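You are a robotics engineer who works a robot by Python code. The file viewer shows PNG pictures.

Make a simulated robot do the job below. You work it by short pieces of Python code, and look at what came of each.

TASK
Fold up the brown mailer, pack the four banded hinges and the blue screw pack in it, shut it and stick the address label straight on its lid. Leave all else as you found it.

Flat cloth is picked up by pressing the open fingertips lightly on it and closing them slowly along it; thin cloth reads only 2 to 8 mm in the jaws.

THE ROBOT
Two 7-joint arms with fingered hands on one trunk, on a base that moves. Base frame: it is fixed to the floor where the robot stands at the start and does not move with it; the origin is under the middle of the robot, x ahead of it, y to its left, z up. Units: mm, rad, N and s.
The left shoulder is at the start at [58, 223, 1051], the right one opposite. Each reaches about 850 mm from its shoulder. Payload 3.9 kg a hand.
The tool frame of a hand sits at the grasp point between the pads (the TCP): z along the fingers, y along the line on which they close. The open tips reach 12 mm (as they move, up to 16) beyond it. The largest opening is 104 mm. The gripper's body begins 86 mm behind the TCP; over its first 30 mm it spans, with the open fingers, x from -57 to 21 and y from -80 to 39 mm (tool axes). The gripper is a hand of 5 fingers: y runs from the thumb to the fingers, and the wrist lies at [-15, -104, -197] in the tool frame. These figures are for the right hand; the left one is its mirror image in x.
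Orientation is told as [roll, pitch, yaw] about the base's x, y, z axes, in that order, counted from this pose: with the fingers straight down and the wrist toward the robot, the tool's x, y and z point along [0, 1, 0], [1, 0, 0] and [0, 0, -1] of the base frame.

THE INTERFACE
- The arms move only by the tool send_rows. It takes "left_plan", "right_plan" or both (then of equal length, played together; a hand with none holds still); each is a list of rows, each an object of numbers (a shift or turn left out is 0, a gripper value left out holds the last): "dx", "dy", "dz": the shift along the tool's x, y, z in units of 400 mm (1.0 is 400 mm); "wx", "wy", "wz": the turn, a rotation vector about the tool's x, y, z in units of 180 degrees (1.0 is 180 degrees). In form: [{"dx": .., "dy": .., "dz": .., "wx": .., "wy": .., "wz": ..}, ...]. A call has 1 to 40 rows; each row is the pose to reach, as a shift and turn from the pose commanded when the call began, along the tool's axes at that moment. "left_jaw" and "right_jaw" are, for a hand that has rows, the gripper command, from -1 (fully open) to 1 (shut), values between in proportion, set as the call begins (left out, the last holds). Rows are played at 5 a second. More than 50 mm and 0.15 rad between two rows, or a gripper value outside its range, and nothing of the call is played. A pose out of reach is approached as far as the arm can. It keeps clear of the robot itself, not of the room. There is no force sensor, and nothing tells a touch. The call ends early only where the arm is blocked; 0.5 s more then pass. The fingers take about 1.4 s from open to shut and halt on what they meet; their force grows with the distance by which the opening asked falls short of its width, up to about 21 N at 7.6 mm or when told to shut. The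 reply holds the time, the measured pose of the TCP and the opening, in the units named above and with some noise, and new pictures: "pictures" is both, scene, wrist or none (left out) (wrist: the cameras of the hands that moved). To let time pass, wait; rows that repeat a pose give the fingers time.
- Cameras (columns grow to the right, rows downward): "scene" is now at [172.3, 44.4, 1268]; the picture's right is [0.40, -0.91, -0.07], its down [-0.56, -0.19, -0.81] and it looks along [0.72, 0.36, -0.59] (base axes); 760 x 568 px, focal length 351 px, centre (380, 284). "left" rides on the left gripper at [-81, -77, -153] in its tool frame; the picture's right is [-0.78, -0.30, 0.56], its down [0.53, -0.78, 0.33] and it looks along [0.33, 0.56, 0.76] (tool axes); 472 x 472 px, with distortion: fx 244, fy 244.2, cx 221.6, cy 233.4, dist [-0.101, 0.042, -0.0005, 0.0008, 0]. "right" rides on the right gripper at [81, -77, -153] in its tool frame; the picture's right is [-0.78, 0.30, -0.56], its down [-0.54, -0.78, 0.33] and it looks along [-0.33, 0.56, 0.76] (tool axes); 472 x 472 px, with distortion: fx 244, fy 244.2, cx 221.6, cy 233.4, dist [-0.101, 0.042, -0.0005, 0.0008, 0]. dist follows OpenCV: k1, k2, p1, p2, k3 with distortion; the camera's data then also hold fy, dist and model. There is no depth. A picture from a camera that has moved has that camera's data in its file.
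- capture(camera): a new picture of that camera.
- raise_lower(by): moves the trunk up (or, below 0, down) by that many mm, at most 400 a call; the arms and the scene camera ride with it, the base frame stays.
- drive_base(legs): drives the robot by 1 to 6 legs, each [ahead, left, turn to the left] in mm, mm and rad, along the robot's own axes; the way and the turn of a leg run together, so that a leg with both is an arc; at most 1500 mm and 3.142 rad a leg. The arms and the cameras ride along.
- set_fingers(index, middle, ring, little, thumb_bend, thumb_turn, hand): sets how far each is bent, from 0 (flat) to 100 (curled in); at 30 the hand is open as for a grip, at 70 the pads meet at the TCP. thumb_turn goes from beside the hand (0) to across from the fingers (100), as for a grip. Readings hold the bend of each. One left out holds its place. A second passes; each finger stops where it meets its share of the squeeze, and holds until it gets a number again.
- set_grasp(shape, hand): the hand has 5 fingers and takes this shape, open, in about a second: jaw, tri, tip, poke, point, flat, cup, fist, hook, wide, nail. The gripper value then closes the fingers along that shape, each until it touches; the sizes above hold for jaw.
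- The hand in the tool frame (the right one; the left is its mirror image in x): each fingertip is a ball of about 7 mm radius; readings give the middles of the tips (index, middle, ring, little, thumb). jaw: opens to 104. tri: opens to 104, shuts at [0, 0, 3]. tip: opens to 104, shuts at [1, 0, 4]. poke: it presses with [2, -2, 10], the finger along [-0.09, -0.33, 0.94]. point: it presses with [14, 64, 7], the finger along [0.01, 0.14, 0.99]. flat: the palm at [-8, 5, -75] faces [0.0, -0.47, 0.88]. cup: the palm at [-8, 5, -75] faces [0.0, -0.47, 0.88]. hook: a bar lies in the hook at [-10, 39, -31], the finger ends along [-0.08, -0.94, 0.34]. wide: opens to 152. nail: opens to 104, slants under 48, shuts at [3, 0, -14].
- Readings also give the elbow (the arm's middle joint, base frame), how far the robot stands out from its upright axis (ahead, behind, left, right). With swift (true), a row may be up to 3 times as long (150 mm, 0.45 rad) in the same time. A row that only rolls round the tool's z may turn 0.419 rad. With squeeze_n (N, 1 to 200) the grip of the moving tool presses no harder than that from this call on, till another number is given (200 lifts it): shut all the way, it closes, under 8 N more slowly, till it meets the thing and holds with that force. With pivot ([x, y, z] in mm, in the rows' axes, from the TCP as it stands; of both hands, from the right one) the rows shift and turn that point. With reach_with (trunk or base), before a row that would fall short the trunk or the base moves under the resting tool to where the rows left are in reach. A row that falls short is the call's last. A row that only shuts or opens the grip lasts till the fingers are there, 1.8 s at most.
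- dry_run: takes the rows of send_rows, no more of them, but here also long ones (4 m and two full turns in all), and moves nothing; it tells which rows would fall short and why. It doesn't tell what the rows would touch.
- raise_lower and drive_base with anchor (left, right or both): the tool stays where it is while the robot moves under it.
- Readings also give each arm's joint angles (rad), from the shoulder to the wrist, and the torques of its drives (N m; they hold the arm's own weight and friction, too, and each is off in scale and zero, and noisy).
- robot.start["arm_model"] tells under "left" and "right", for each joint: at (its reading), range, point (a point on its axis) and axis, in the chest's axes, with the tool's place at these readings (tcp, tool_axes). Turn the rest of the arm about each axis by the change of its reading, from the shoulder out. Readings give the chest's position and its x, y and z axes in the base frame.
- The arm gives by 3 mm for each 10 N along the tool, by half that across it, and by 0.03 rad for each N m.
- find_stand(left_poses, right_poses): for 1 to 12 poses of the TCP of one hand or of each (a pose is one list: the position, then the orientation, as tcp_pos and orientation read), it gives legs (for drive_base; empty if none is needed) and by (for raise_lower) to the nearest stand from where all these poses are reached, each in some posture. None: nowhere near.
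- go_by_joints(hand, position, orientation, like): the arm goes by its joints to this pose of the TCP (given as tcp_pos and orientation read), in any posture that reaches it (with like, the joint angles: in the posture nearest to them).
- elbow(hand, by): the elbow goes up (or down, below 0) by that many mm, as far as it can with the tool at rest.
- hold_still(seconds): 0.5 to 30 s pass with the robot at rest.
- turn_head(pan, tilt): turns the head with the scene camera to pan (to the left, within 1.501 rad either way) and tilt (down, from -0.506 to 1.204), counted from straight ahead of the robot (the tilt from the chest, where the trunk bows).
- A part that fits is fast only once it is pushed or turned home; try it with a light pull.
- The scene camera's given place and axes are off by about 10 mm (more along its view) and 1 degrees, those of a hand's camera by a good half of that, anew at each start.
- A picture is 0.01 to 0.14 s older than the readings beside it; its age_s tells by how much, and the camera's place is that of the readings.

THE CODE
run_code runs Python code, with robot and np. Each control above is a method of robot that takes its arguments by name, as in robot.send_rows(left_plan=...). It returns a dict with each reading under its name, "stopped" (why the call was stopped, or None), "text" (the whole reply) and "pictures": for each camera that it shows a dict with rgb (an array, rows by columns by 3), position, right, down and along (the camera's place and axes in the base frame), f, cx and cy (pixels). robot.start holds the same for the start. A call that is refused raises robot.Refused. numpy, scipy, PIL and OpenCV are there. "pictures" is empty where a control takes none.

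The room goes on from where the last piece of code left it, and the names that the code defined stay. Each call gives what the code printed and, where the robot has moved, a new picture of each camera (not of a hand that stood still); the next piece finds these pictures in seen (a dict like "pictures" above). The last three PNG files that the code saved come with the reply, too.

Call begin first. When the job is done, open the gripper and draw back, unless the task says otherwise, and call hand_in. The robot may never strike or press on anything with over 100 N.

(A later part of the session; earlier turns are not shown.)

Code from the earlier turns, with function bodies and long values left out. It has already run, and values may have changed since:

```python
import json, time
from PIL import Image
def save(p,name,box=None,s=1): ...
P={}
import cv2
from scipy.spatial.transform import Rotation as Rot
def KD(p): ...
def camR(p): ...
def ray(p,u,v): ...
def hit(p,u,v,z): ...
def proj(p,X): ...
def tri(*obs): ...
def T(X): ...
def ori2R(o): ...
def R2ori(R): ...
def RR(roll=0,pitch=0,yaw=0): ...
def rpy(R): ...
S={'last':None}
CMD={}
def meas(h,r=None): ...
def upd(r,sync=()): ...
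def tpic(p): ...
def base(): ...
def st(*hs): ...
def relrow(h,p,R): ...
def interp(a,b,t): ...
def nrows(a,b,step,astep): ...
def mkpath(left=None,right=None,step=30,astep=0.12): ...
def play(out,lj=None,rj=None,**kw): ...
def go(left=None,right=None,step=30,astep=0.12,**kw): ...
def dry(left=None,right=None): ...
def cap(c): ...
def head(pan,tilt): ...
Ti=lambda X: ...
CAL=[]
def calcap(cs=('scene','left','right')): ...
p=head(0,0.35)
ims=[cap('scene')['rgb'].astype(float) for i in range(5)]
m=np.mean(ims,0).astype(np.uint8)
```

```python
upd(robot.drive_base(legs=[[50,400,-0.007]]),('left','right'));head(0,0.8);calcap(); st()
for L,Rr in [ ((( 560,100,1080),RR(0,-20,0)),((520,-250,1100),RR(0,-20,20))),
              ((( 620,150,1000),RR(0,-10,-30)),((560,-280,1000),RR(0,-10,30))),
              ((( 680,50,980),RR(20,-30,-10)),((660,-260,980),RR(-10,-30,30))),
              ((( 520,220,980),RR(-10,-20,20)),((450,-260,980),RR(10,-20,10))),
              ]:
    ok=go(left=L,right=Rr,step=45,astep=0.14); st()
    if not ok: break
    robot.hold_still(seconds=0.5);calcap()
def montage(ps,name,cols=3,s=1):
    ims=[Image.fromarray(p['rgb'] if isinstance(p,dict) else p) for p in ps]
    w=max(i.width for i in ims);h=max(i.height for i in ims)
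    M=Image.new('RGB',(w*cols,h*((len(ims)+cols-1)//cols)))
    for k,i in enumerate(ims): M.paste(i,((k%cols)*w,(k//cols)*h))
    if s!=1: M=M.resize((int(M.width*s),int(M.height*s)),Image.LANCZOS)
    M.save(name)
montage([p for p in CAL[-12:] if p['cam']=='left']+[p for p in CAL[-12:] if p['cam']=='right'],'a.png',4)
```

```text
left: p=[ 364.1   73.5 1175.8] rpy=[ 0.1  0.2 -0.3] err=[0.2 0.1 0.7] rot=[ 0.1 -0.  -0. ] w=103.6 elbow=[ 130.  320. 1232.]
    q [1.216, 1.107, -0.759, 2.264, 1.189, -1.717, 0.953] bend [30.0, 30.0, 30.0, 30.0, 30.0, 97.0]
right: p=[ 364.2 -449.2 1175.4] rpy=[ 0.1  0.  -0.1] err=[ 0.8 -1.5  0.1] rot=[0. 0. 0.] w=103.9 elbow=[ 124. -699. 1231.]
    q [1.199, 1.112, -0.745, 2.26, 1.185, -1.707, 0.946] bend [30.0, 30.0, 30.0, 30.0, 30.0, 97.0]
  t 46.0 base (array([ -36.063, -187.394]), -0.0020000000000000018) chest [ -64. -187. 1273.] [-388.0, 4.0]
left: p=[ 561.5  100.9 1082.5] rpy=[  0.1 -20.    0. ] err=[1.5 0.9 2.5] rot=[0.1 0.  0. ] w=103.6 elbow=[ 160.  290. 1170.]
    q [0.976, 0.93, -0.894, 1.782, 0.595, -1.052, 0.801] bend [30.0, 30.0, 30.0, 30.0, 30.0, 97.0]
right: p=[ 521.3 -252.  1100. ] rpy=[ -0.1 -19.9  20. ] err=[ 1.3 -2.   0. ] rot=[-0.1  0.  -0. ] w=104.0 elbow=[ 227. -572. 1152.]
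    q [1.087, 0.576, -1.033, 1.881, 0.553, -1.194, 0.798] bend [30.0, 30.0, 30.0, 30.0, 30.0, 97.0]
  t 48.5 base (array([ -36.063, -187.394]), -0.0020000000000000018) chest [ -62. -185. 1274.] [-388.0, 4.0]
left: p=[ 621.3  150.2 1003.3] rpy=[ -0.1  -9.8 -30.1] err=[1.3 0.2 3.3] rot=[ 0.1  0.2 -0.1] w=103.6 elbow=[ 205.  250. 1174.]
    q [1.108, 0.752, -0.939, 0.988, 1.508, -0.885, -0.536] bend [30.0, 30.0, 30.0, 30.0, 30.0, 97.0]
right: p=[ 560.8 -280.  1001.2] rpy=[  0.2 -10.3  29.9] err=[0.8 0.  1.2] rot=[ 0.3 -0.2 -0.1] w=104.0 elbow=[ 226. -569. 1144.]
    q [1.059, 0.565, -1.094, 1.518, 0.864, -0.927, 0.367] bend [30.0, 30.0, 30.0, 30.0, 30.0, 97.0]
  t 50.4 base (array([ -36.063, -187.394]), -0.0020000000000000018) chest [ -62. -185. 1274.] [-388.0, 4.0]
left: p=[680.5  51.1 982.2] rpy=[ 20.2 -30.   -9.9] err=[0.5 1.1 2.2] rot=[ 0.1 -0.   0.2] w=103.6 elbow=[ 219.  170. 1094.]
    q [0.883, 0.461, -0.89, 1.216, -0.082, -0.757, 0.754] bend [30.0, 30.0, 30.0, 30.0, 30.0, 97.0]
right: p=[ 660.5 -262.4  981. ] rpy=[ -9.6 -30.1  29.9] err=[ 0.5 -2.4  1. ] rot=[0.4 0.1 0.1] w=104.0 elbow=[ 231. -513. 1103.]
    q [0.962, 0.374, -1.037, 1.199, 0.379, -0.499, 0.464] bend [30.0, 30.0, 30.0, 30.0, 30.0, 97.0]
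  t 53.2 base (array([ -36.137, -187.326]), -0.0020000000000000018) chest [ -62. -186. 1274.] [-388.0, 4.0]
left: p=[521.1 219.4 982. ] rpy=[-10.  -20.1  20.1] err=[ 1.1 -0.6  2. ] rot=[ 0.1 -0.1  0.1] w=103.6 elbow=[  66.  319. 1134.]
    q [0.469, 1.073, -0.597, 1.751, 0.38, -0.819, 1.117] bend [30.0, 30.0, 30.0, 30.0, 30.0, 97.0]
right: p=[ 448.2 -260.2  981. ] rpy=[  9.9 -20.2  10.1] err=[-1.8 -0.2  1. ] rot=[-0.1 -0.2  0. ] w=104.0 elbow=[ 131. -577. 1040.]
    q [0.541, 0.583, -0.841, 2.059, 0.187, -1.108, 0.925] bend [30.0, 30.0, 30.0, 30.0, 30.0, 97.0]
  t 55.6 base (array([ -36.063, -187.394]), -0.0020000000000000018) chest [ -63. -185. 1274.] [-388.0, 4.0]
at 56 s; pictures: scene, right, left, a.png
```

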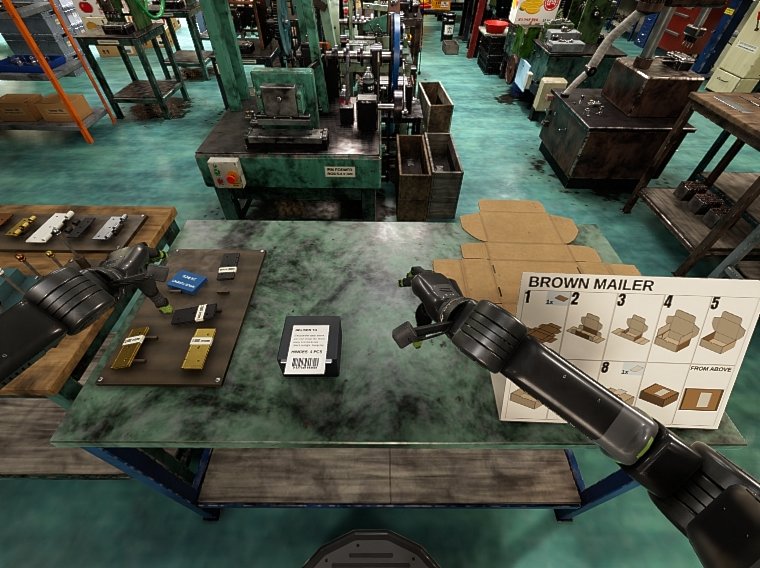

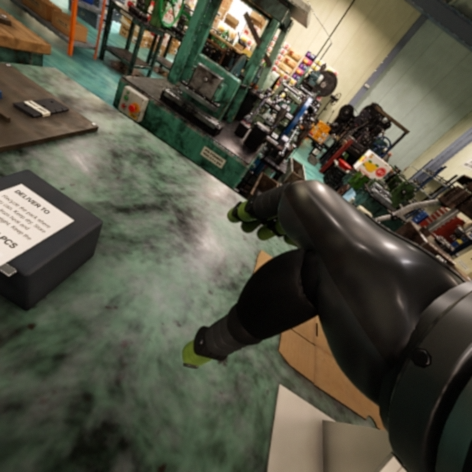

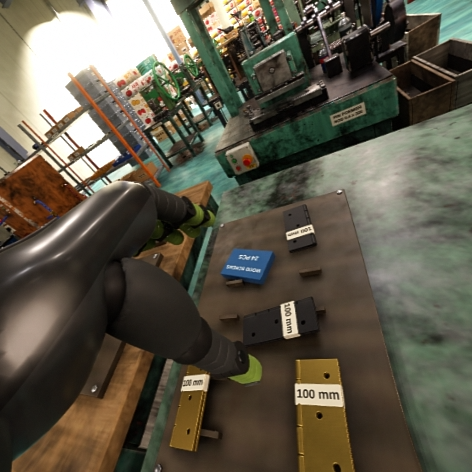

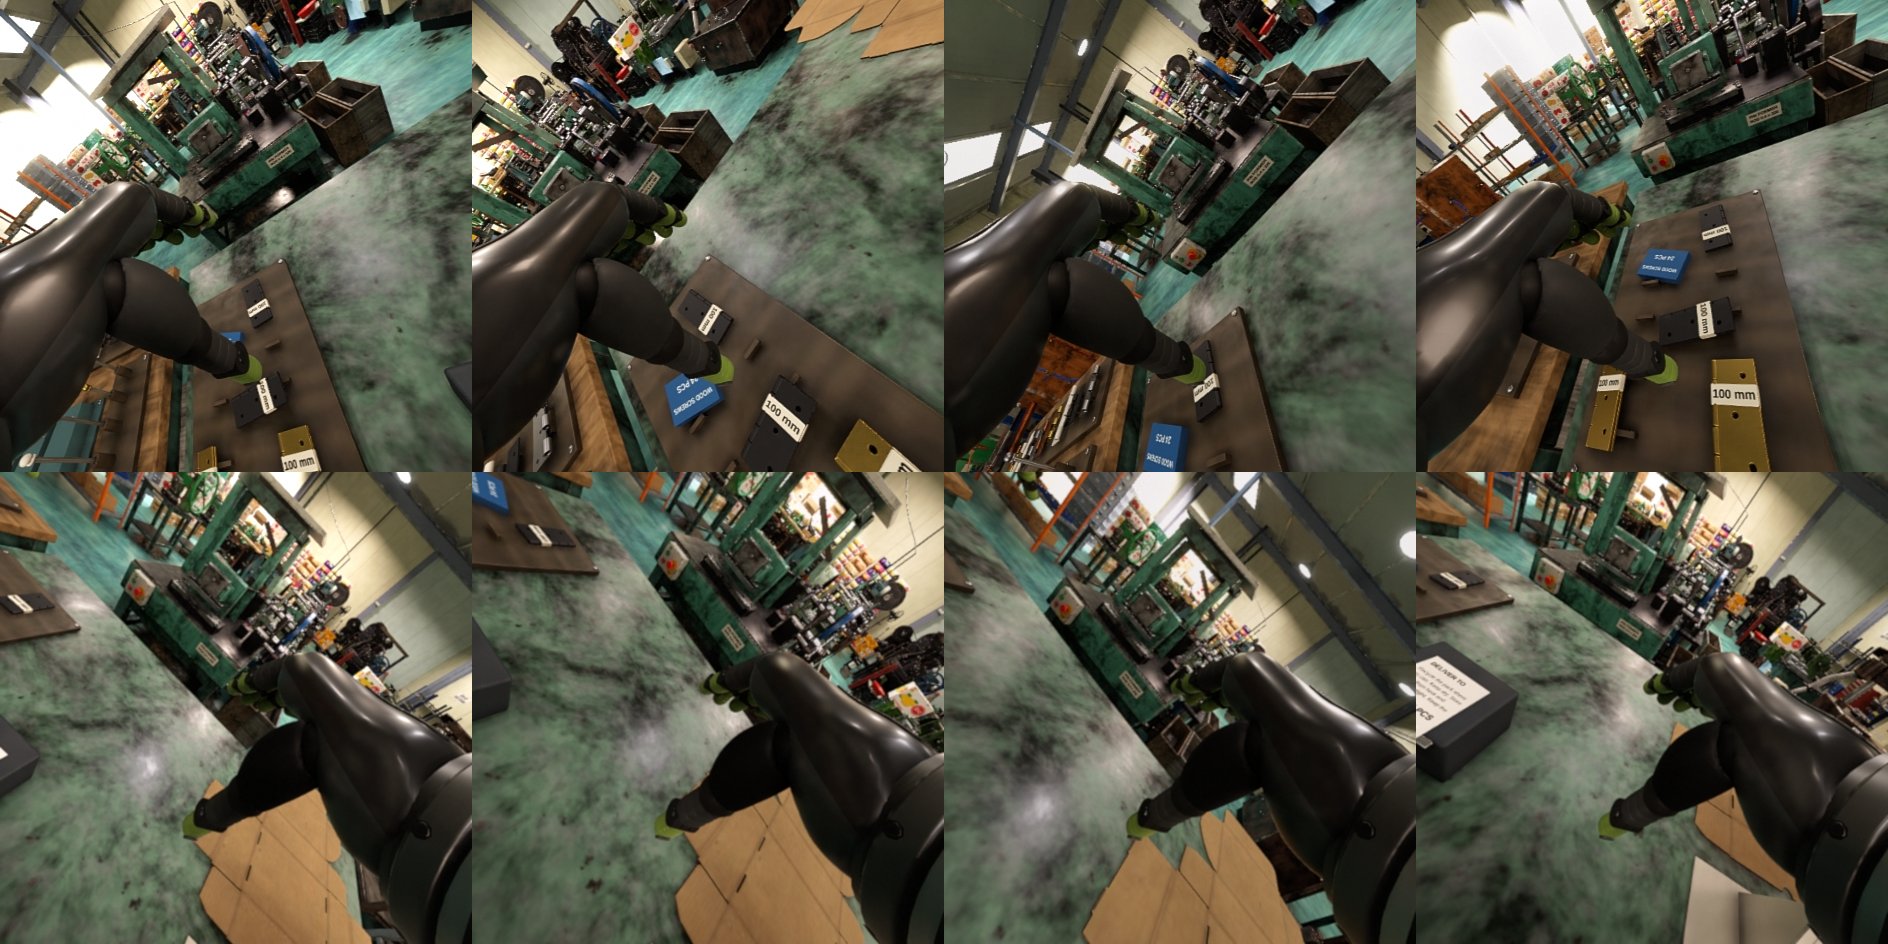

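```python
from scipy.optimize import least_squares
def ortho(p,z,xr=(250,1200),yr=(-900,500),s=1.0,ret=False):
    # image: up = +X, left = +Y
    xs=np.arange(xr[1],xr[0],-1/s);ys=np.arange(yr[1],yr[0],-1/s)
    G=np.stack([np.repeat(xs[:,None],len(ys),1),np.repeat(ys[None],len(xs),0),np.full((len(xs),len(ys)),float(z))],-1)
    c=(G-p['position'])@camR(p); K,D=KD(p)
    zz=np.maximum(c[...,2],1e-3);x=c[...,0]/zz;y=c[...,1]/zz;r2=x*x+y*y
    k=1+D[0]*r2+D[1]*r2*r2
    u=K[0,0]*(x*k+2*D[2]*x*y+D[3]*(r2+2*x*x))+K[0,2];v=K[1,1]*(y*k+D[2]*(r2+2*y*y)+2*D[3]*x*y)+K[1,2]
    bad=(c[...,2]<5)|(r2>4);u[bad]=-9;v[bad]=-9
    im=cv2.remap(p['rgb'],u.astype(np.float32),v.astype(np.float32),cv2.INTER_CUBIC)
    return (im,u,v) if ret else im
def norm_pts(p,uv):
    K,D=KD(p);q=cv2.undistortPointsIter(np.array(uv,float).reshape(-1,1,2),K,D,None,None,(3,50,1e-9))[:,0]
    q=np.c_[q,np.ones(len(q))];return q/np.linalg.norm(q,axis=1,keepdims=True)
sift=cv2.SIFT_create(contrastThreshold=0.015)
FE=[];FO=[]
for p in CAL:
    g=cv2.cvtColor(p['rgb'],cv2.COLOR_RGB2GRAY)
    k,d=sift.detectAndCompute(g,None);FE.append((norm_pts(p,[a.pt for a in k]),d))
    im,u,v=ortho(p,800,(290,970),(-440,140),0.7,True)
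    g=cv2.cvtColor(im,cv2.COLOR_RGB2GRAY);mask=cv2.erode(((u>2)&(v>2)&(u<p['rgb'].shape[1]-2)&(v<p['rgb'].shape[0]-2)).astype(np.uint8),np.ones((9,9)))
    k,d=sift.detectAndCompute(g,mask)
    if len(k)<5: FO.append(None);continue
    pt=np.array([a.pt for a in k]);X=np.c_[970-pt[:,1]/0.7,140-pt[:,0]/0.7,np.full(len(pt),800.)]
    q=(X-p['position'])@camR(p);q/=np.linalg.norm(q,axis=1,keepdims=True)
    FO.append((q,d,X))
bf=cv2.BFMatcher()
ME=[];MO=[]
for i in range(len(CAL)):
  for j in range(i):
    pi,pj=CAL[i],CAL[j];b=pi['position']-pj['position']
    if np.linalg.norm(b)<40: continue
    m=[a for a,c in bf.knnMatch(FE[i][1],FE[j][1],k=2) if a.distance<0.65*c.distance]
    if len(m)>5:
        qi=FE[i][0][[a.queryIdx for a in m]];qj=FE[j][0][[a.trainIdx for a in m]]
        di=qi@camR(pi).T;dj=qj@camR(pj).T;bn=b/np.linalg.norm(b)
        e=np.einsum('ij,ij->i',np.cross(di,dj),np.tile(bn,(len(di),1)))
        same=np.linalg.norm(qi-qj,axis=1)<0.01
        ok=(abs(e)<0.05)&~same
        if ok.sum()>5: 
            idx=np.random.permutation(np.where(ok)[0])[:30];ME.append((i,j,qi[idx],qj[idx]))
    if FO[i] is None or FO[j] is None: continue
    m=[a for a,c in bf.knnMatch(FO[i][1],FO[j][1],k=2) if a.distance<0.7*c.distance]
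    if len(m)>6:
        a=[x.queryIdx for x in m];c=[x.trainIdx for x in m];Xi=FO[i][2][a,:2];Xj=FO[j][2][c,:2]
        H,inl=cv2.estimateAffine2D(Xi,Xj,ransacReprojThreshold=2.5)
        if H is not None and inl.sum()>=8 and np.abs(Xi-Xj)[inl[:,0]>0].max()<90:
            idx=np.random.permutation(np.where(inl[:,0])[0])[:30];MO.append((i,j,FO[i][0][a][idx],FO[j][0][c][idx]))
print(len(CAL),len(ME),len(MO))
from collections import Counter
print(Counter((CAL[i]['cam'],CAL[j]['cam']) for i,j,_,_ in MO))
cams=['scene','left','right']
def res(x,split=False):
    Rs=[];ps=[]
    for n,p in enumerate(CAL):
        c=cams.index(p['cam']);R=camR(p);e=x[19+6*n:25+6*n]
        Rs.append(R@Rot.from_rotvec(x[6*c:6*c+3]*0.01+e[:3]*0.002).as_matrix());ps.append(p['position']+R@x[6*c+3:6*c+6]+e[3:])
    r1=[];r2=[]
    for i,j,qi,qj in ME:
        b=ps[i]-ps[j];b/=np.linalg.norm(b);di=qi@Rs[i].T;dj=qj@Rs[j].T
        n1=np.cross(b,di);n2=np.cross(b,dj)
        r1.append(np.einsum('ij,ij->i',n1,dj)/np.sqrt((n1**2).sum(1)+(n2**2).sum(1))*300)
    for i,j,qi,qj in MO:
        di=qi@Rs[i].T;dj=qj@Rs[j].T
        Xi=ps[i]+di*((x[18]-ps[i][2])/di[:,2])[:,None];Xj=ps[j]+dj*((x[18]-ps[j][2])/dj[:,2])[:,None]
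        r2.append((Xi-Xj)[:,:2].ravel()/2)
    r1=np.concatenate(r1);r2=np.concatenate(r2)
    if split: return r1,r2
    rob=lambda r: np.sign(r)*np.sqrt(np.log1p(r*r))
    return np.r_[rob(r1),rob(r2),x[19:]*2,x[:18]*np.tile([1,1,1,.1,.1,.1],3)]
x0=np.zeros(19+6*len(CAL));x0[18]=800
t=time.time()
s1=least_squares(lambda y:res(np.r_[y,x0[19:]]),x0[:19]);x0[:19]=s1.x;print(s1.x,time.time()-t)
print([np.median(abs(r)) for r in res(x0,True)])
```

```text
28 330 287
Counter({('right', 'scene'): 45, ('left', 'scene'): 43, ('scene', 'left'): 37, ('right', 'left'): 35, ('scene', 'scene'): 34, ('left', 'left'): 27, ('scene', 'right'): 26, ('right', 'right'): 22, ('left', 'right'): 18})
[ -1.646   1.317  -0.453   8.691  -3.86   -9.69    0.072  -0.339  -0.558   1.279  -1.161  12.057  -0.965  -0.563   0.209   0.684   2.227   0.118
 798.472] 11.955585956573486
[np.float64(0.19397001543581355), np.float64(0.27896762406933817)]
at 56 s; pictures: none, as the robot has not moved
```

```python
t=time.time()
s2=least_squares(res,x0,max_nfev=8);xc=s2.x;print(xc[:19],time.time()-t, np.abs(xc[19:]).max())
print([np.median(abs(r)) for r in res(xc,True)])
ZT=xc[18]
def fix(p,cam):
    if p.get('fixed'): return p
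    c=cams.index(cam);R=camR(p);q=dict(p)
    R2=R@Rot.from_rotvec(xc[6*c:6*c+3]*0.01).as_matrix()
    q['position']=p['position']+R@xc[6*c+3:6*c+6];q['right'],q['down'],q['along']=R2.T;q['fixed']=True;q['cam']=cam
    return q
def cap(c,n=1):
    p=fix(tpic(robot.capture(camera=c)['pictures'][c]),c)
    if n>1:
        ps=[p]+[cap(c) for i in range(n-1)]
        p=dict(p);p['rgb']=np.mean([a['rgb'] for a in ps],0).round().astype(np.uint8)
        for k in ('position','right','down','along'): p[k]=np.mean([a[k] for a in ps],0)
    return p
def head(pan,tilt):
    r=upd(robot.turn_head(pan=pan,tilt=tilt)); return fix(tpic(r['pictures']['scene']),'scene')
CF=[fix(p,p['cam']) for p in CAL]
for k in P:
    if isinstance(P[k],dict): P[k]=fix(P[k],{'s':'scene','r':'right','l':'left'}[k[0]])
def grid(im,xr,yr,s,g=50):
    im=im.copy()
    for x in range(int(np.ceil(xr[0]/g))*g,int(xr[1]),g):
        v=int(round((xr[1]-x)*s))
        for y in range(int(np.ceil(yr[0]/g))*g,int(yr[1]),g):
            u=int(round((yr[1]-y)*s));cv2.drawMarker(im,(u,v),(255,255,0),cv2.MARKER_CROSS,5,1)
        cv2.putText(im,str(x),(2,v+4),0,0.4,(0,255,255),1,cv2.LINE_AA)
    for y in range(int(np.ceil(yr[0]/g))*g,int(yr[1]),g):
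        cv2.putText(im,str(y),(int((yr[1]-y)*s)-14,12),0,0.4,(0,255,255),1,cv2.LINE_AA)
    return im
def omap(p,z,xr,yr,s,name=None,g=50):
    im=grid(ortho(p,z,xr,yr,s),xr,yr,s,g)
    if name: save(im,name)
    return im
omap(CF[-3],ZT,(250,1200),(-950,500),1.2,'a.png');omap(CF[-15],ZT,(250,1200),(-950,500),1.2,'b.png')
```

```text
[ -1.656   1.244  -0.487   9.747  -4.101  -8.886   0.077  -0.38   -0.722   2.41   -1.066  12.807  -0.835  -0.505  -0.007   0.651   2.419   0.244
 798.444] 47.670756101608276 1.5674217159403412
[np.float64(0.11777361500624677), np.float64(0.1201643643199759)]
at 56 s; pictures: a.png, b.png
```

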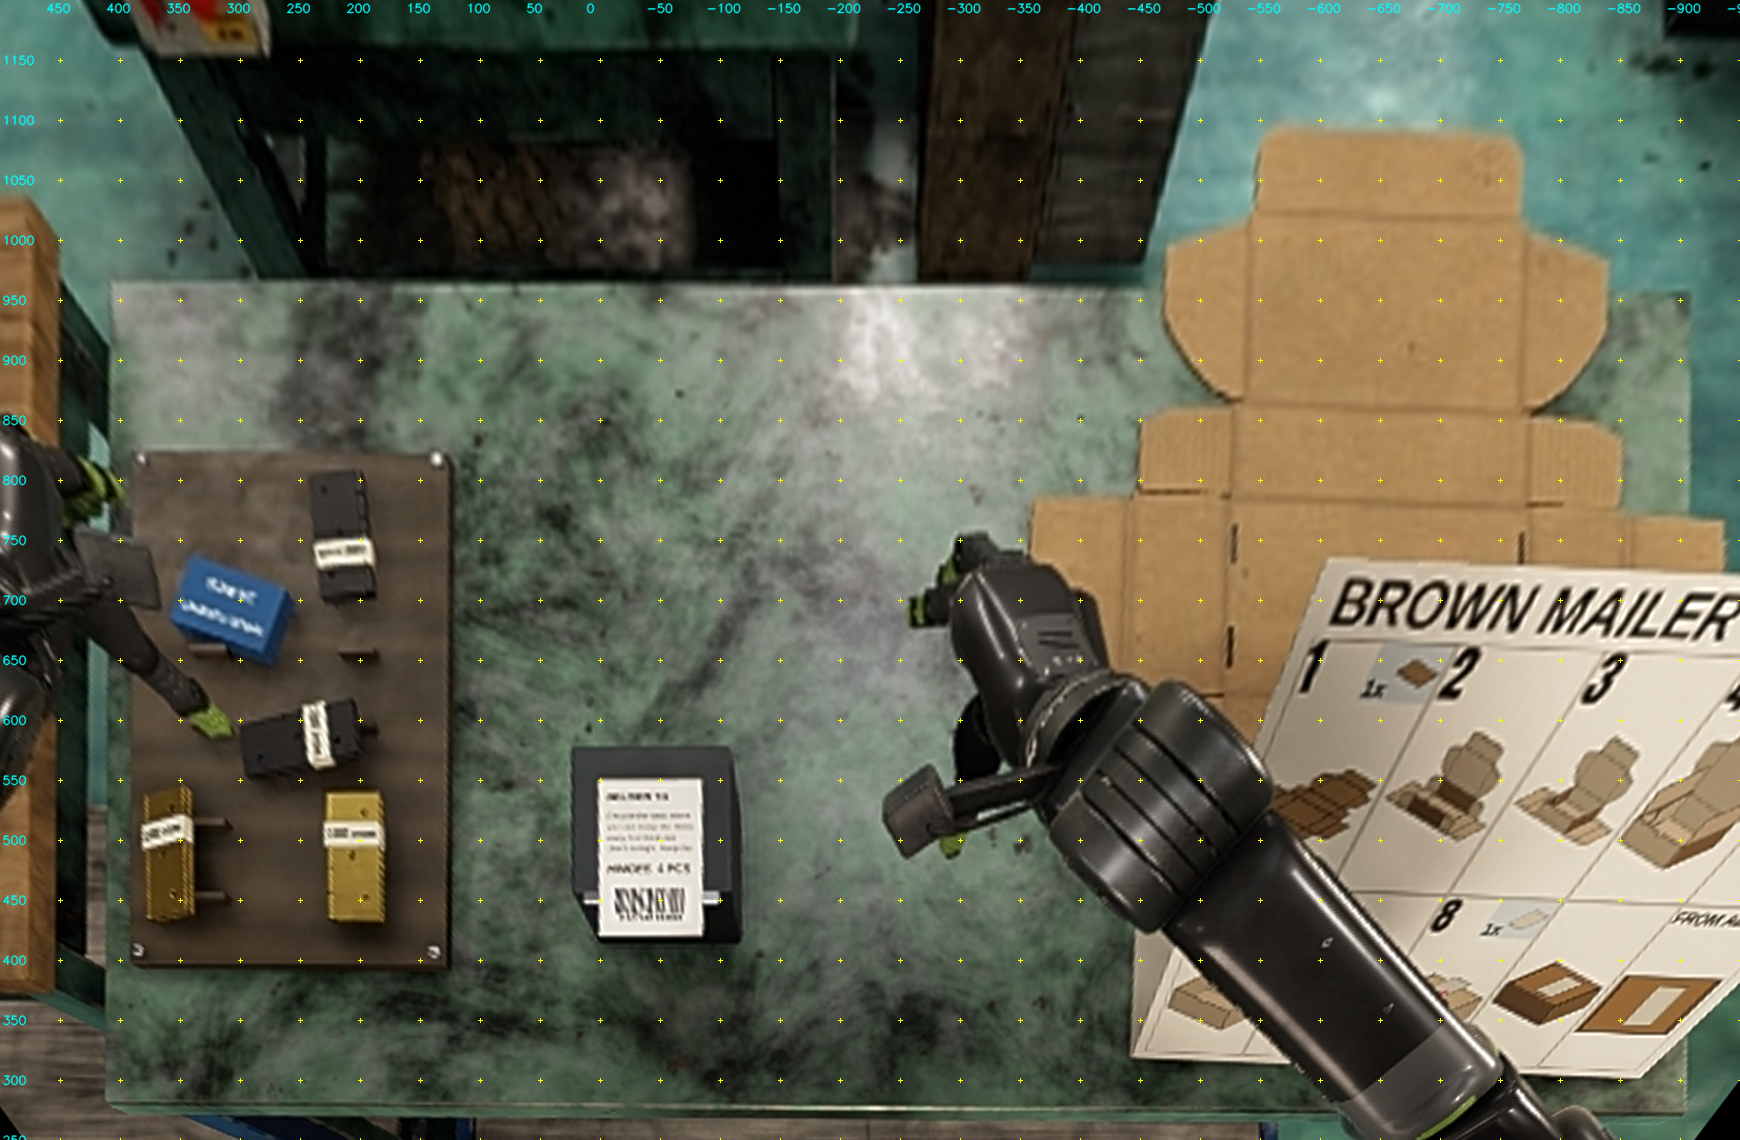

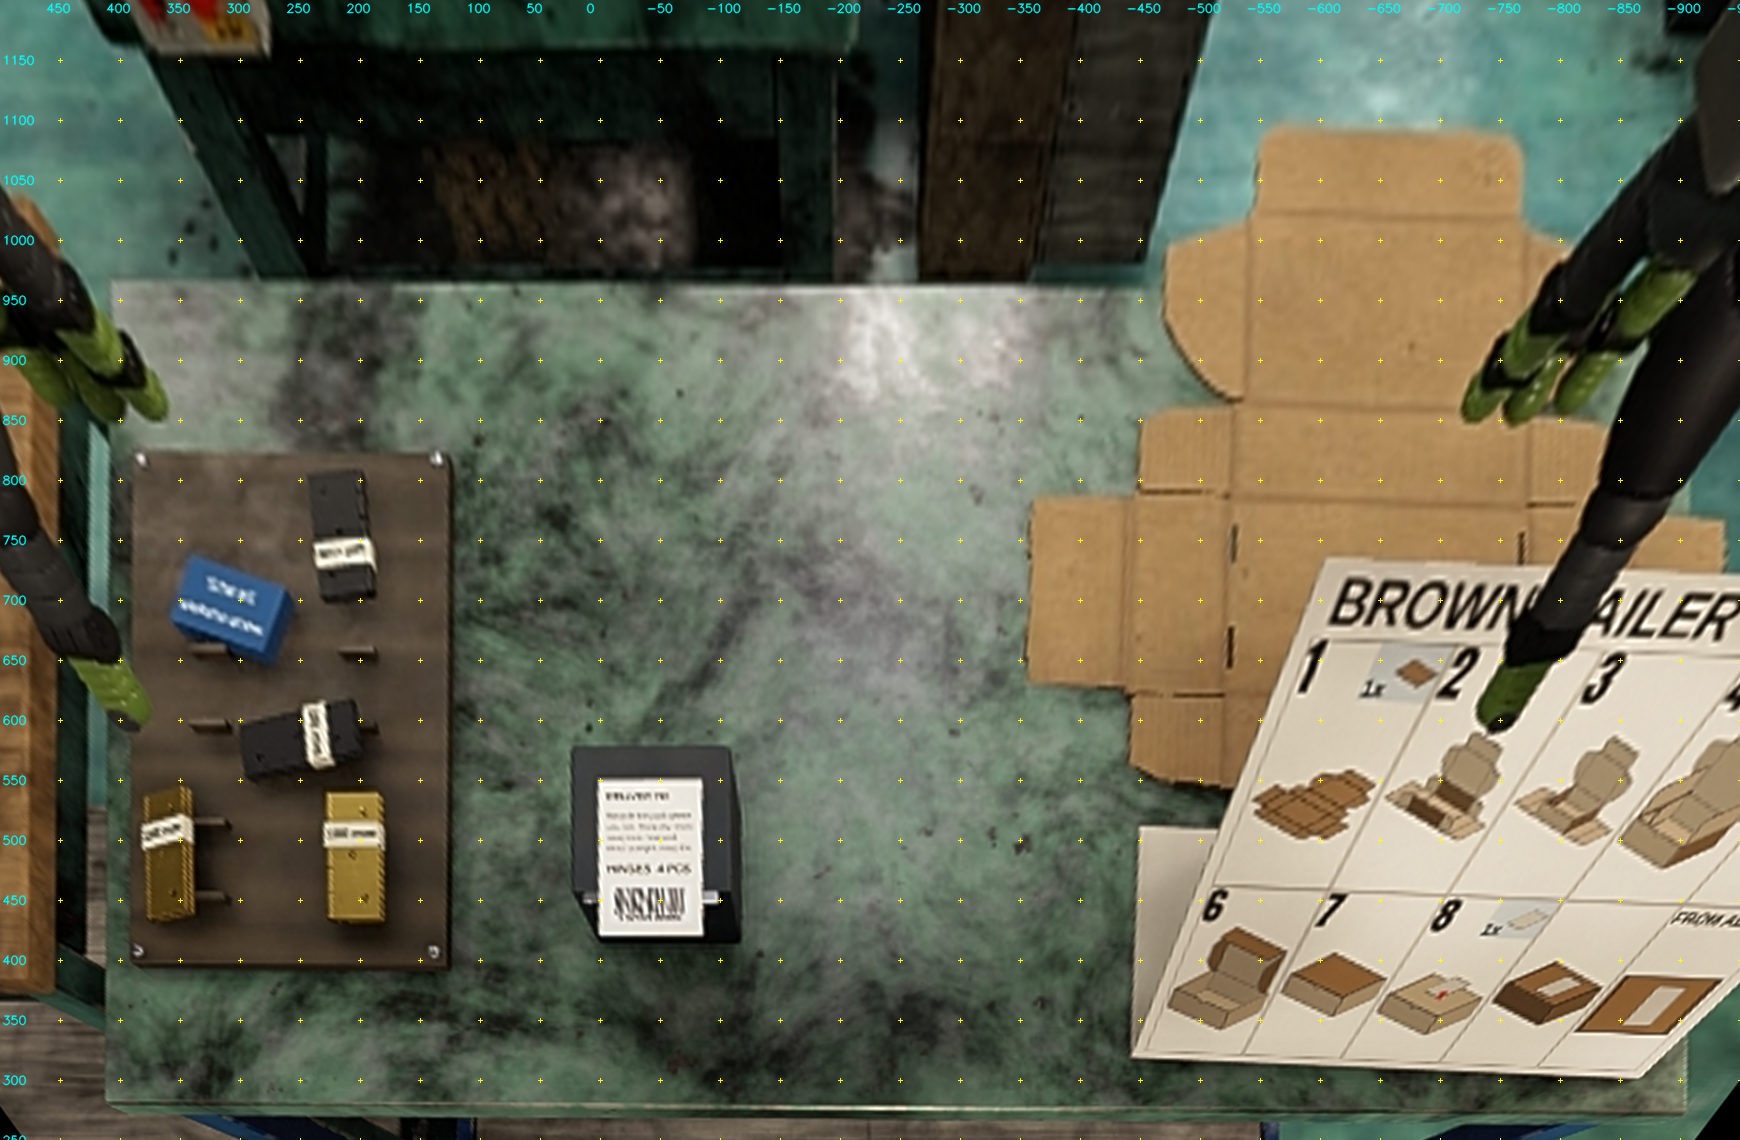

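```python
# card corners
a=[p for p in CF if p['cam']=='scene']
for i,p in enumerate(a): print(i,p['position'].round())
print(tri((a[3],297,244),(a[4],227,195),(a[-1],522,272)))
print(tri((a[3],535,254),(a[4],678,205)))
go(right=((330,-380,1130),RR(0,-10,0)),left=((560,-60,1000),RR(0,-30,-40)));st()
go(left=((640,-260,880),RR(0,-35,-50)));st()
p=cap('left',4);P['l1']=p;save(p,'a.png',s=3)
```

```text
0 [ -19.  -33. 1467.]
1 [ -12.    0. 1467.]
2 [ -10. -285. 1467.]
3 [  -6. -590. 1471.]
4 [ 151. -590. 1197.]
5 [  44. -196. 1484.]
6 [  46. -195. 1485.]
7 [  47. -195. 1485.]
8 [  47. -196. 1485.]
9 [  44. -195. 1484.]
(array([ 470.347, -447.801, 1061.704]), [2.1, 1.5, 0.9])
(array([ 450.639, -866.972, 1062.914]), [0.4, 0.4])
left: p=[556.3 -30.  999.3] rpy=[ -1.4 -29.5 -33.5] err=[-3.7 30.  -0.7] rot=[-0.7  1.1  5.9] w=103.6 elbow=[ 165.  269. 1138.]
    q [0.918, 0.843, -1.119, 1.627, 0.929, -0.38, 0.265] bend [30.0, 30.0, 30.0, 30.0, 30.0, 97.0]
right: p=[ 349.6 -364.2 1107.7] rpy=[  1.5 -11.4   1.7] err=[ 19.6  15.8 -22.3] rot=[ 1.5 -1.4  1.9] w=104.0 elbow=[ 151. -634. 1111.]
    q [0.759, 0.784, -0.621, 2.512, 0.602, -1.827, 1.018] bend [30.0, 30.0, 30.0, 30.0, 30.0, 97.0]
  t 58.5 base (array([ -36.063, -187.394]), -0.0020000000000000018) chest [ -63. -185. 1273.] [-388.0, 4.0]
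left: p=[ 652.7 -226.1  879. ] rpy=[ -1.7 -34.7 -43.2] err=[12.7 33.9 -1. ] rot=[-0.8  1.2  5.8] w=103.6 elbow=[ 273.    3. 1138.]
    q [1.187, -0.058, -2.295, 0.326, 1.068, 0.454, 0.906] bend [30.0, 30.0, 30.0, 30.0, 30.0, 97.0]
right: p=[ 350.  -364.9 1108. ] rpy=[  1.6 -11.2   1.7] err=[ 20.   15.1 -22. ] rot=[ 1.6 -1.2  2. ] w=104.0 elbow=[ 151. -632. 1110.]
    q [0.761, 0.782, -0.623, 2.513, 0.6, -1.829, 1.019] bend [30.0, 30.0, 30.0, 30.0, 30.0, 97.0]
  t 61.5 base (array([ -36.063, -187.394]), -0.0020000000000000018) chest [ -62. -188. 1273.] [-388.0, 4.0]
at 62 s; pictures: scene, right, left, a.png
```

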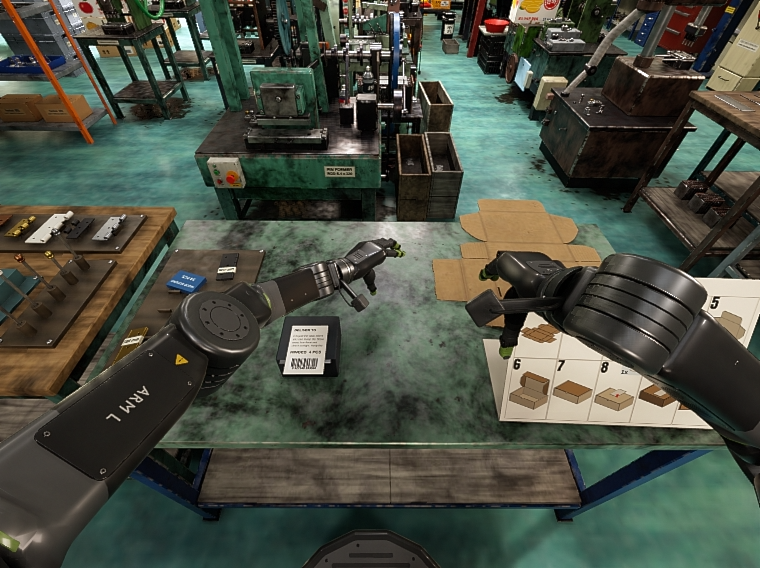

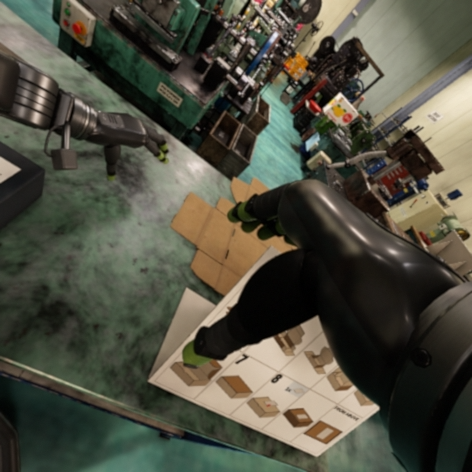

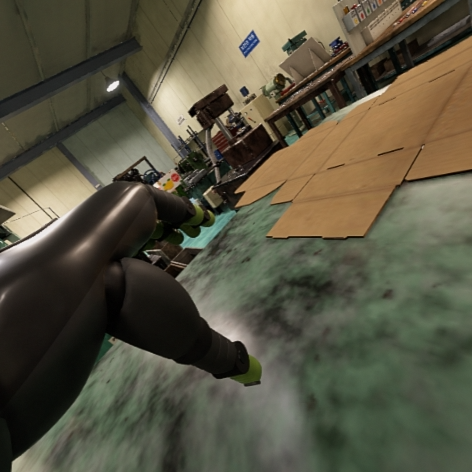

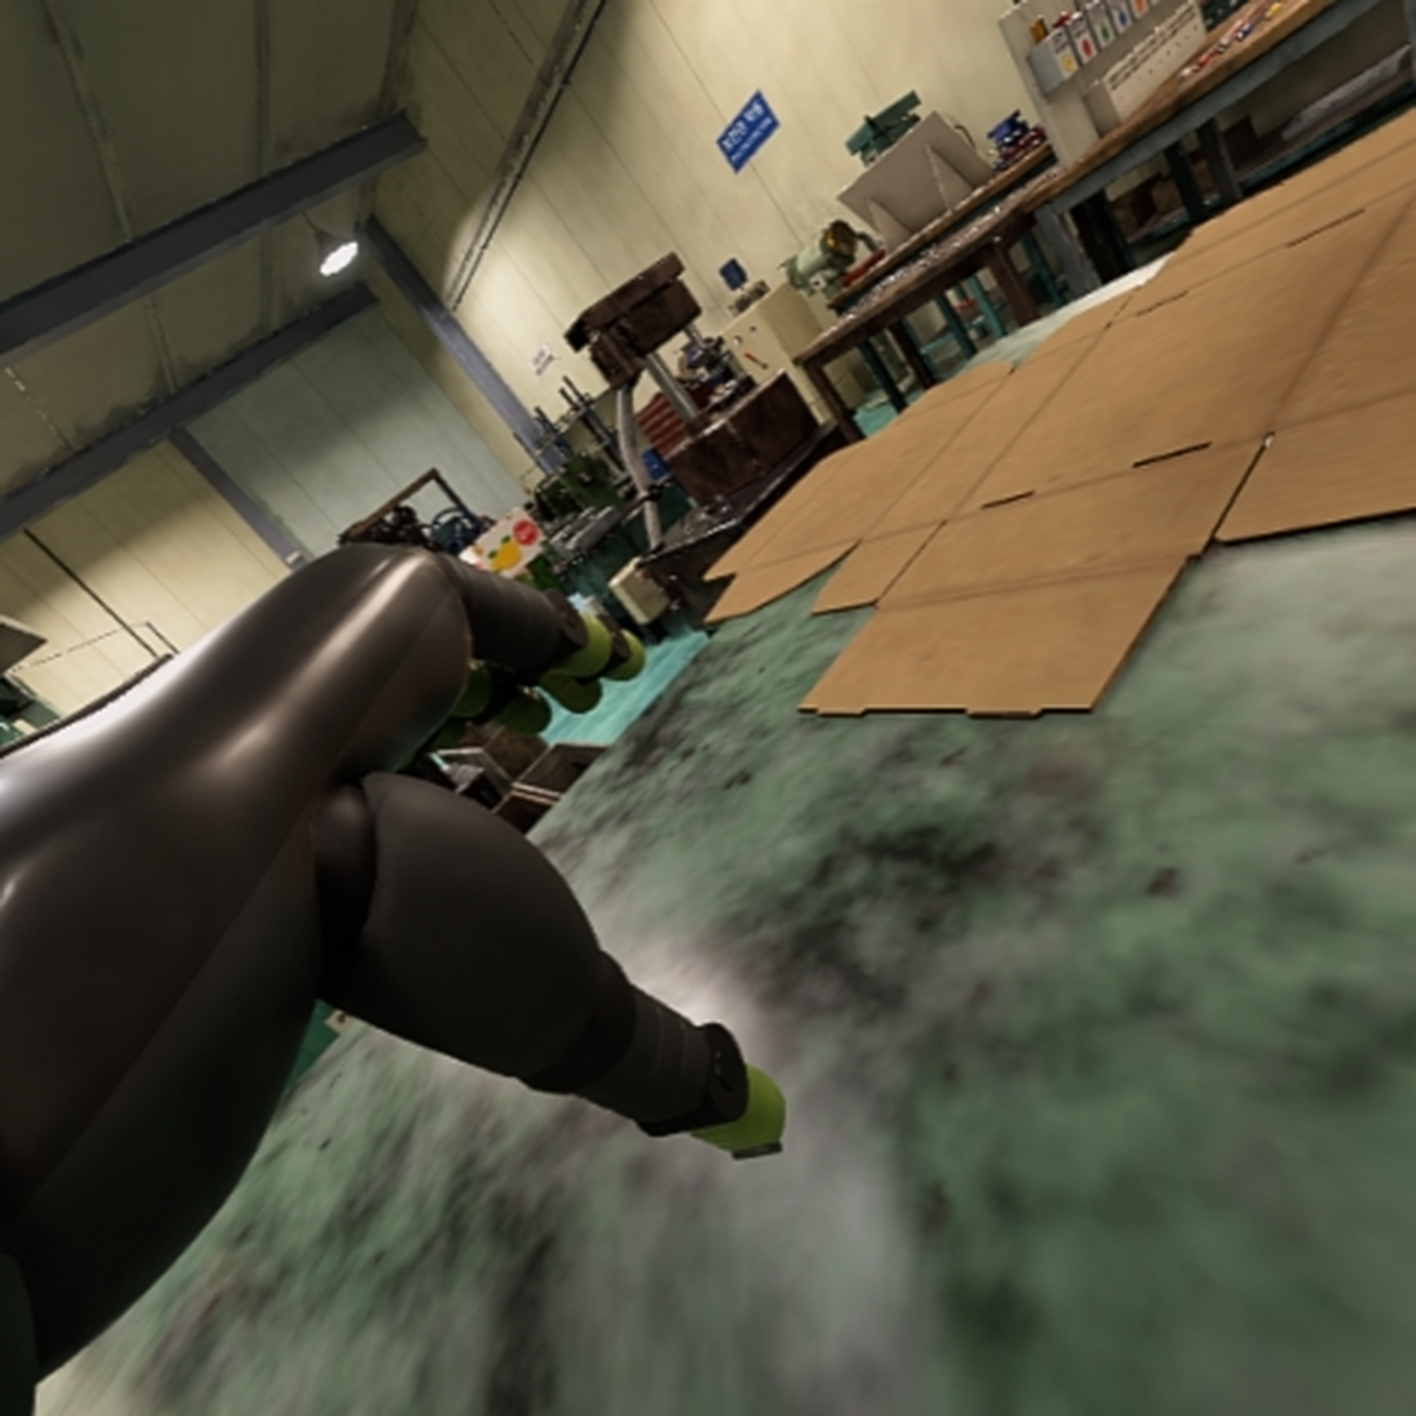

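```python
def upd(r,sync=()):
    S['last']=r
    for h in sync: CMD[h]=meas(h,r)
    if r.get('stopped'): print('STOPPED:',r['stopped'])
    pre=[l for l in r['text'].split('\n') if l.split(':')[0] not in r]
    if pre: print('TEXT:',pre)
    r['extra']=pre
    return r
def sync(*hs):
    upd(robot.hold_still(seconds=0.5),hs or ('left','right'))
def play(out,lj=None,rj=None,check=True,**kw):
    n=len(next(iter(out.values())))
    for i in range(0,n,40):
        a={h+'_plan':[relrow(h,*w) for w in out[h][i:i+40]] for h in out}
        if check:
            t=robot.dry_run(**a)['text']
            if not t.startswith('every row is in reach'):
                print('NOT MOVED:',t[:700]); raise RuntimeError('reach')
        if lj is not None: a['left_jaw']=lj
        if rj is not None: a['right_jaw']=rj
        r=robot.send_rows(**a,**kw); upd(r)
        if r.get('stopped') or r['extra']:
            for h in out: CMD[h]=meas(h)
            raise RuntimeError('stopped')
        for h in out: CMD[h]=out[h][i:i+40][-1]
    return True
sync()
go(left=((520,20,1000),RR(0,-30,-20)));st()
for sh in ['nail','tip','poke','point','flat','cup','hook','wide','fist','jaw']:
    r=upd(robot.set_grasp(shape=sh,hand='left'));print(sh,r['left_bend'],r['left_fingertips'],r['left_width'])
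```

```text
left: p=[ 521.2   23.9 1003.2] rpy=[  0.1 -30.2 -20.2] err=[1.2 3.9 3.2] rot=[-0.  -0.2 -0.1] w=103.6 elbow=[  96.  263. 1066.]
    q [0.459, 0.792, -0.562, 1.868, 0.511, -0.67, 0.431] bend [30.0, 30.0, 30.0, 30.0, 30.0, 97.0]
right: p=[ 349.5 -363.8 1107. ] rpy=[  1.6 -11.2   1.7] err=[-0.5  1.1 -1.1] rot=[0. 0. 0.] w=104.0 elbow=[ 154. -635. 1112.]
    q [0.759, 0.782, -0.623, 2.51, 0.6, -1.826, 1.018] bend [30.0, 30.0, 30.0, 30.0, 30.0, 97.0]
  t 65.0 base (array([ -36.063, -187.394]), -0.0020000000000000018) chest [ -65. -187. 1274.] [-388.0, 4.0]
nail [31.0, 90.0, 92.0, 93.0, 30.0, 97.0] [[0.4, 58.3, 1.7], [9.1, -4.2, -43.6], [24.5, -8.3, -49.9], [37.4, -8.8, -56.2], [-0.2, -59.3, 1.5]] 98.4
tip [31.0, 93.0, 95.0, 96.0, 30.0, 97.0] [[0.4, 58.3, 1.7], [9.5, -3.8, -47.3], [25.4, -7.0, -54.5], [36.1, -8.0, -60.8], [-0.1, -59.6, 2.6]] 98.6
poke [70.0, 89.0, 92.0, 92.0, 100.0, 90.0] [[-1.8, 2.8, 4.1], [8.3, -4.6, -40.7], [24.4, -5.9, -51.8], [37.8, -8.4, -56.2], [-13.7, 0.9, -36.2]] 0.0
point [26.0, 97.0, 96.0, 96.0, 97.0, 58.0] [[-13.6, 61.9, 1.3], [8.8, -8.2, -52.1], [24.5, -10.4, -56.3], [37.4, -11.6, -61.1], [-18.9, 33.3, -27.2]] 0.0
flat [3.0, 3.0, 5.0, 17.0, 33.0, 12.0] [[-11.2, 92.3, -18.9], [10.4, 101.6, -15.3], [32.3, 93.2, -18.3], [55.7, 64.4, -27.8], [-42.6, 56.2, -47.6]] 0.0
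cup [0.0, 0.0, 0.0, 0.0, 32.0, 10.0] [[-18.7, 95.1, -25.5], [9.1, 108.0, -21.1], [38.2, 101.6, -28.2], [63.2, 76.5, -38.5], [-53.6, 41.6, -35.7]] 59.9
hook [58.0, 47.0, 52.0, 62.0, 78.0, 15.0] [[-7.8, 33.8, -16.1], [10.6, 41.4, -8.2], [28.7, 35.5, -11.7], [48.1, 25.4, -27.7], [-48.4, 49.2, -43.2]] 39.9
wide [16.0, 19.0, 17.0, 3.0, 4.0, 80.0] [[-5.9, 80.2, -13.4], [11.1, 78.5, -11.2], [27.4, 79.0, -14.1], [46.4, 74.1, -34.8], [-7.2, -77.0, -9.2]] 127.2
fist [99.0, 98.0, 96.0, 96.0, 88.0, 63.0] [[-5.8, -5.6, -56.1], [10.8, -7.1, -55.0], [25.3, -10.4, -55.8], [36.8, -11.0, -59.8], [-21.3, 20.2, -19.9]] 0.0
jaw [33.0, 34.0, 37.0, 44.0, 33.0, 95.0] [[-7.0, 53.1, 4.9], [11.3, 53.7, 5.4], [27.3, 49.9, 1.7], [41.9, 43.9, -12.6], [-2.7, -55.4, 2.7]] 96.5
at 77 s; pictures: scene, left
```

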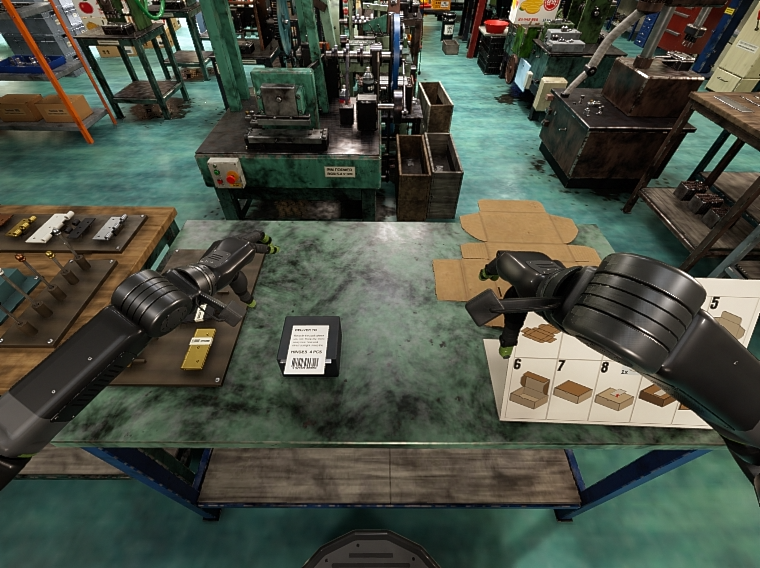

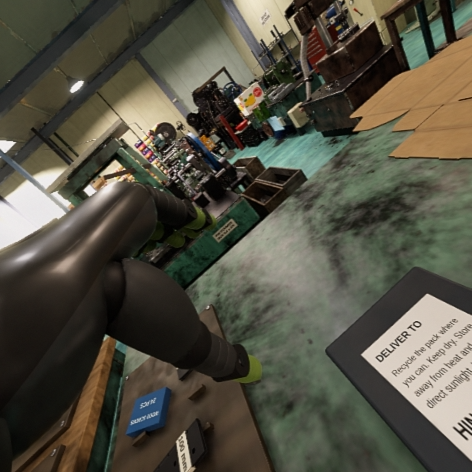

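```python
upd(robot.set_grasp(shape='nail',hand='left'))
Rl=Rot.from_euler('y',-35,degrees=True).as_matrix()@RR(-70,0,0)
pr=cap('right');print(pr['position'])
go(left=((400,-130,1130),Rl));st('left')
ims=[];ims2=[]
def jaw(h,v,n=1,**kw):
    play({h:[CMD[h]]*n},**{('lj' if h=='left' else 'rj'):v},check=False,**kw); r=S['last']
    return r[h+'_width']
for v in [-1,-0.2,0.1,0.3,0.6,0.8,1]:
    jaw('left',v,3);r=S['last'];print(v,r['left_width'],r['left_bend'],r['left_fingertips'][0],r['left_fingertips'][4])
    if v in(-0.2,0.3,0.6,1): ims.append(cap('left',2)['rgb'][150:400,100:350]);ims2.append(cap('right',2))
montage(ims,'a.png',2,3);montage(ims2,'b.png',2,1.5)
```

```text
[ 239.87  -291.807 1242.837]
left: p=[ 400.3 -127.5 1128.2] rpy=[-70.1 -35.3  -0.3] err=[ 0.3  2.5 -1.8] rot=[-0.1 -0.3 -0.3] w=96.3 elbow=[  70.  274. 1070.]
    q [0.374, 0.859, -0.668, 2.1, 1.281, -0.056, 0.522] bend [31.0, 93.0, 95.0, 96.0, 34.0, 97.0]
  t 83.6 base (array([ -36.063, -187.394]), -0.0020000000000000018) chest [ -65. -187. 1274.] [-388.0, 4.0]
-1 96.3 [31.0, 93.0, 95.0, 96.0, 34.0, 97.0] [-0.1, 56.4, 2.4] [-0.8, -59.0, 2.1]
-0.2 62.0 [49.0, 93.0, 95.0, 96.0, 39.0, 100.0] [-0.2, 38.6, -2.9] [-0.7, -38.8, -3.8]
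0.1 46.2 [61.0, 93.0, 95.0, 96.0, 39.0, 100.0] [-1.5, 29.9, -14.0] [-1.0, -31.3, -15.1]
0.3 36.8 [67.0, 93.0, 95.0, 96.0, 46.0, 100.0] [-2.0, 25.0, -14.3] [-0.3, -25.2, -15.8]
0.6 21.3 [72.0, 93.0, 95.0, 96.0, 50.0, 100.0] [-3.3, 18.1, -13.7] [-2.5, -18.7, -15.9]
0.8 10.0 [74.0, 93.0, 95.0, 96.0, 50.0, 100.0] [-4.5, 13.0, -14.1] [-2.2, -13.4, -14.4]
1 0.0 [77.0, 96.0, 99.0, 100.0, 52.0, 100.0] [-5.3, 3.8, -13.1] [-2.8, -6.6, -15.6]
at 95 s; pictures: scene, left, a.png, b.png
```

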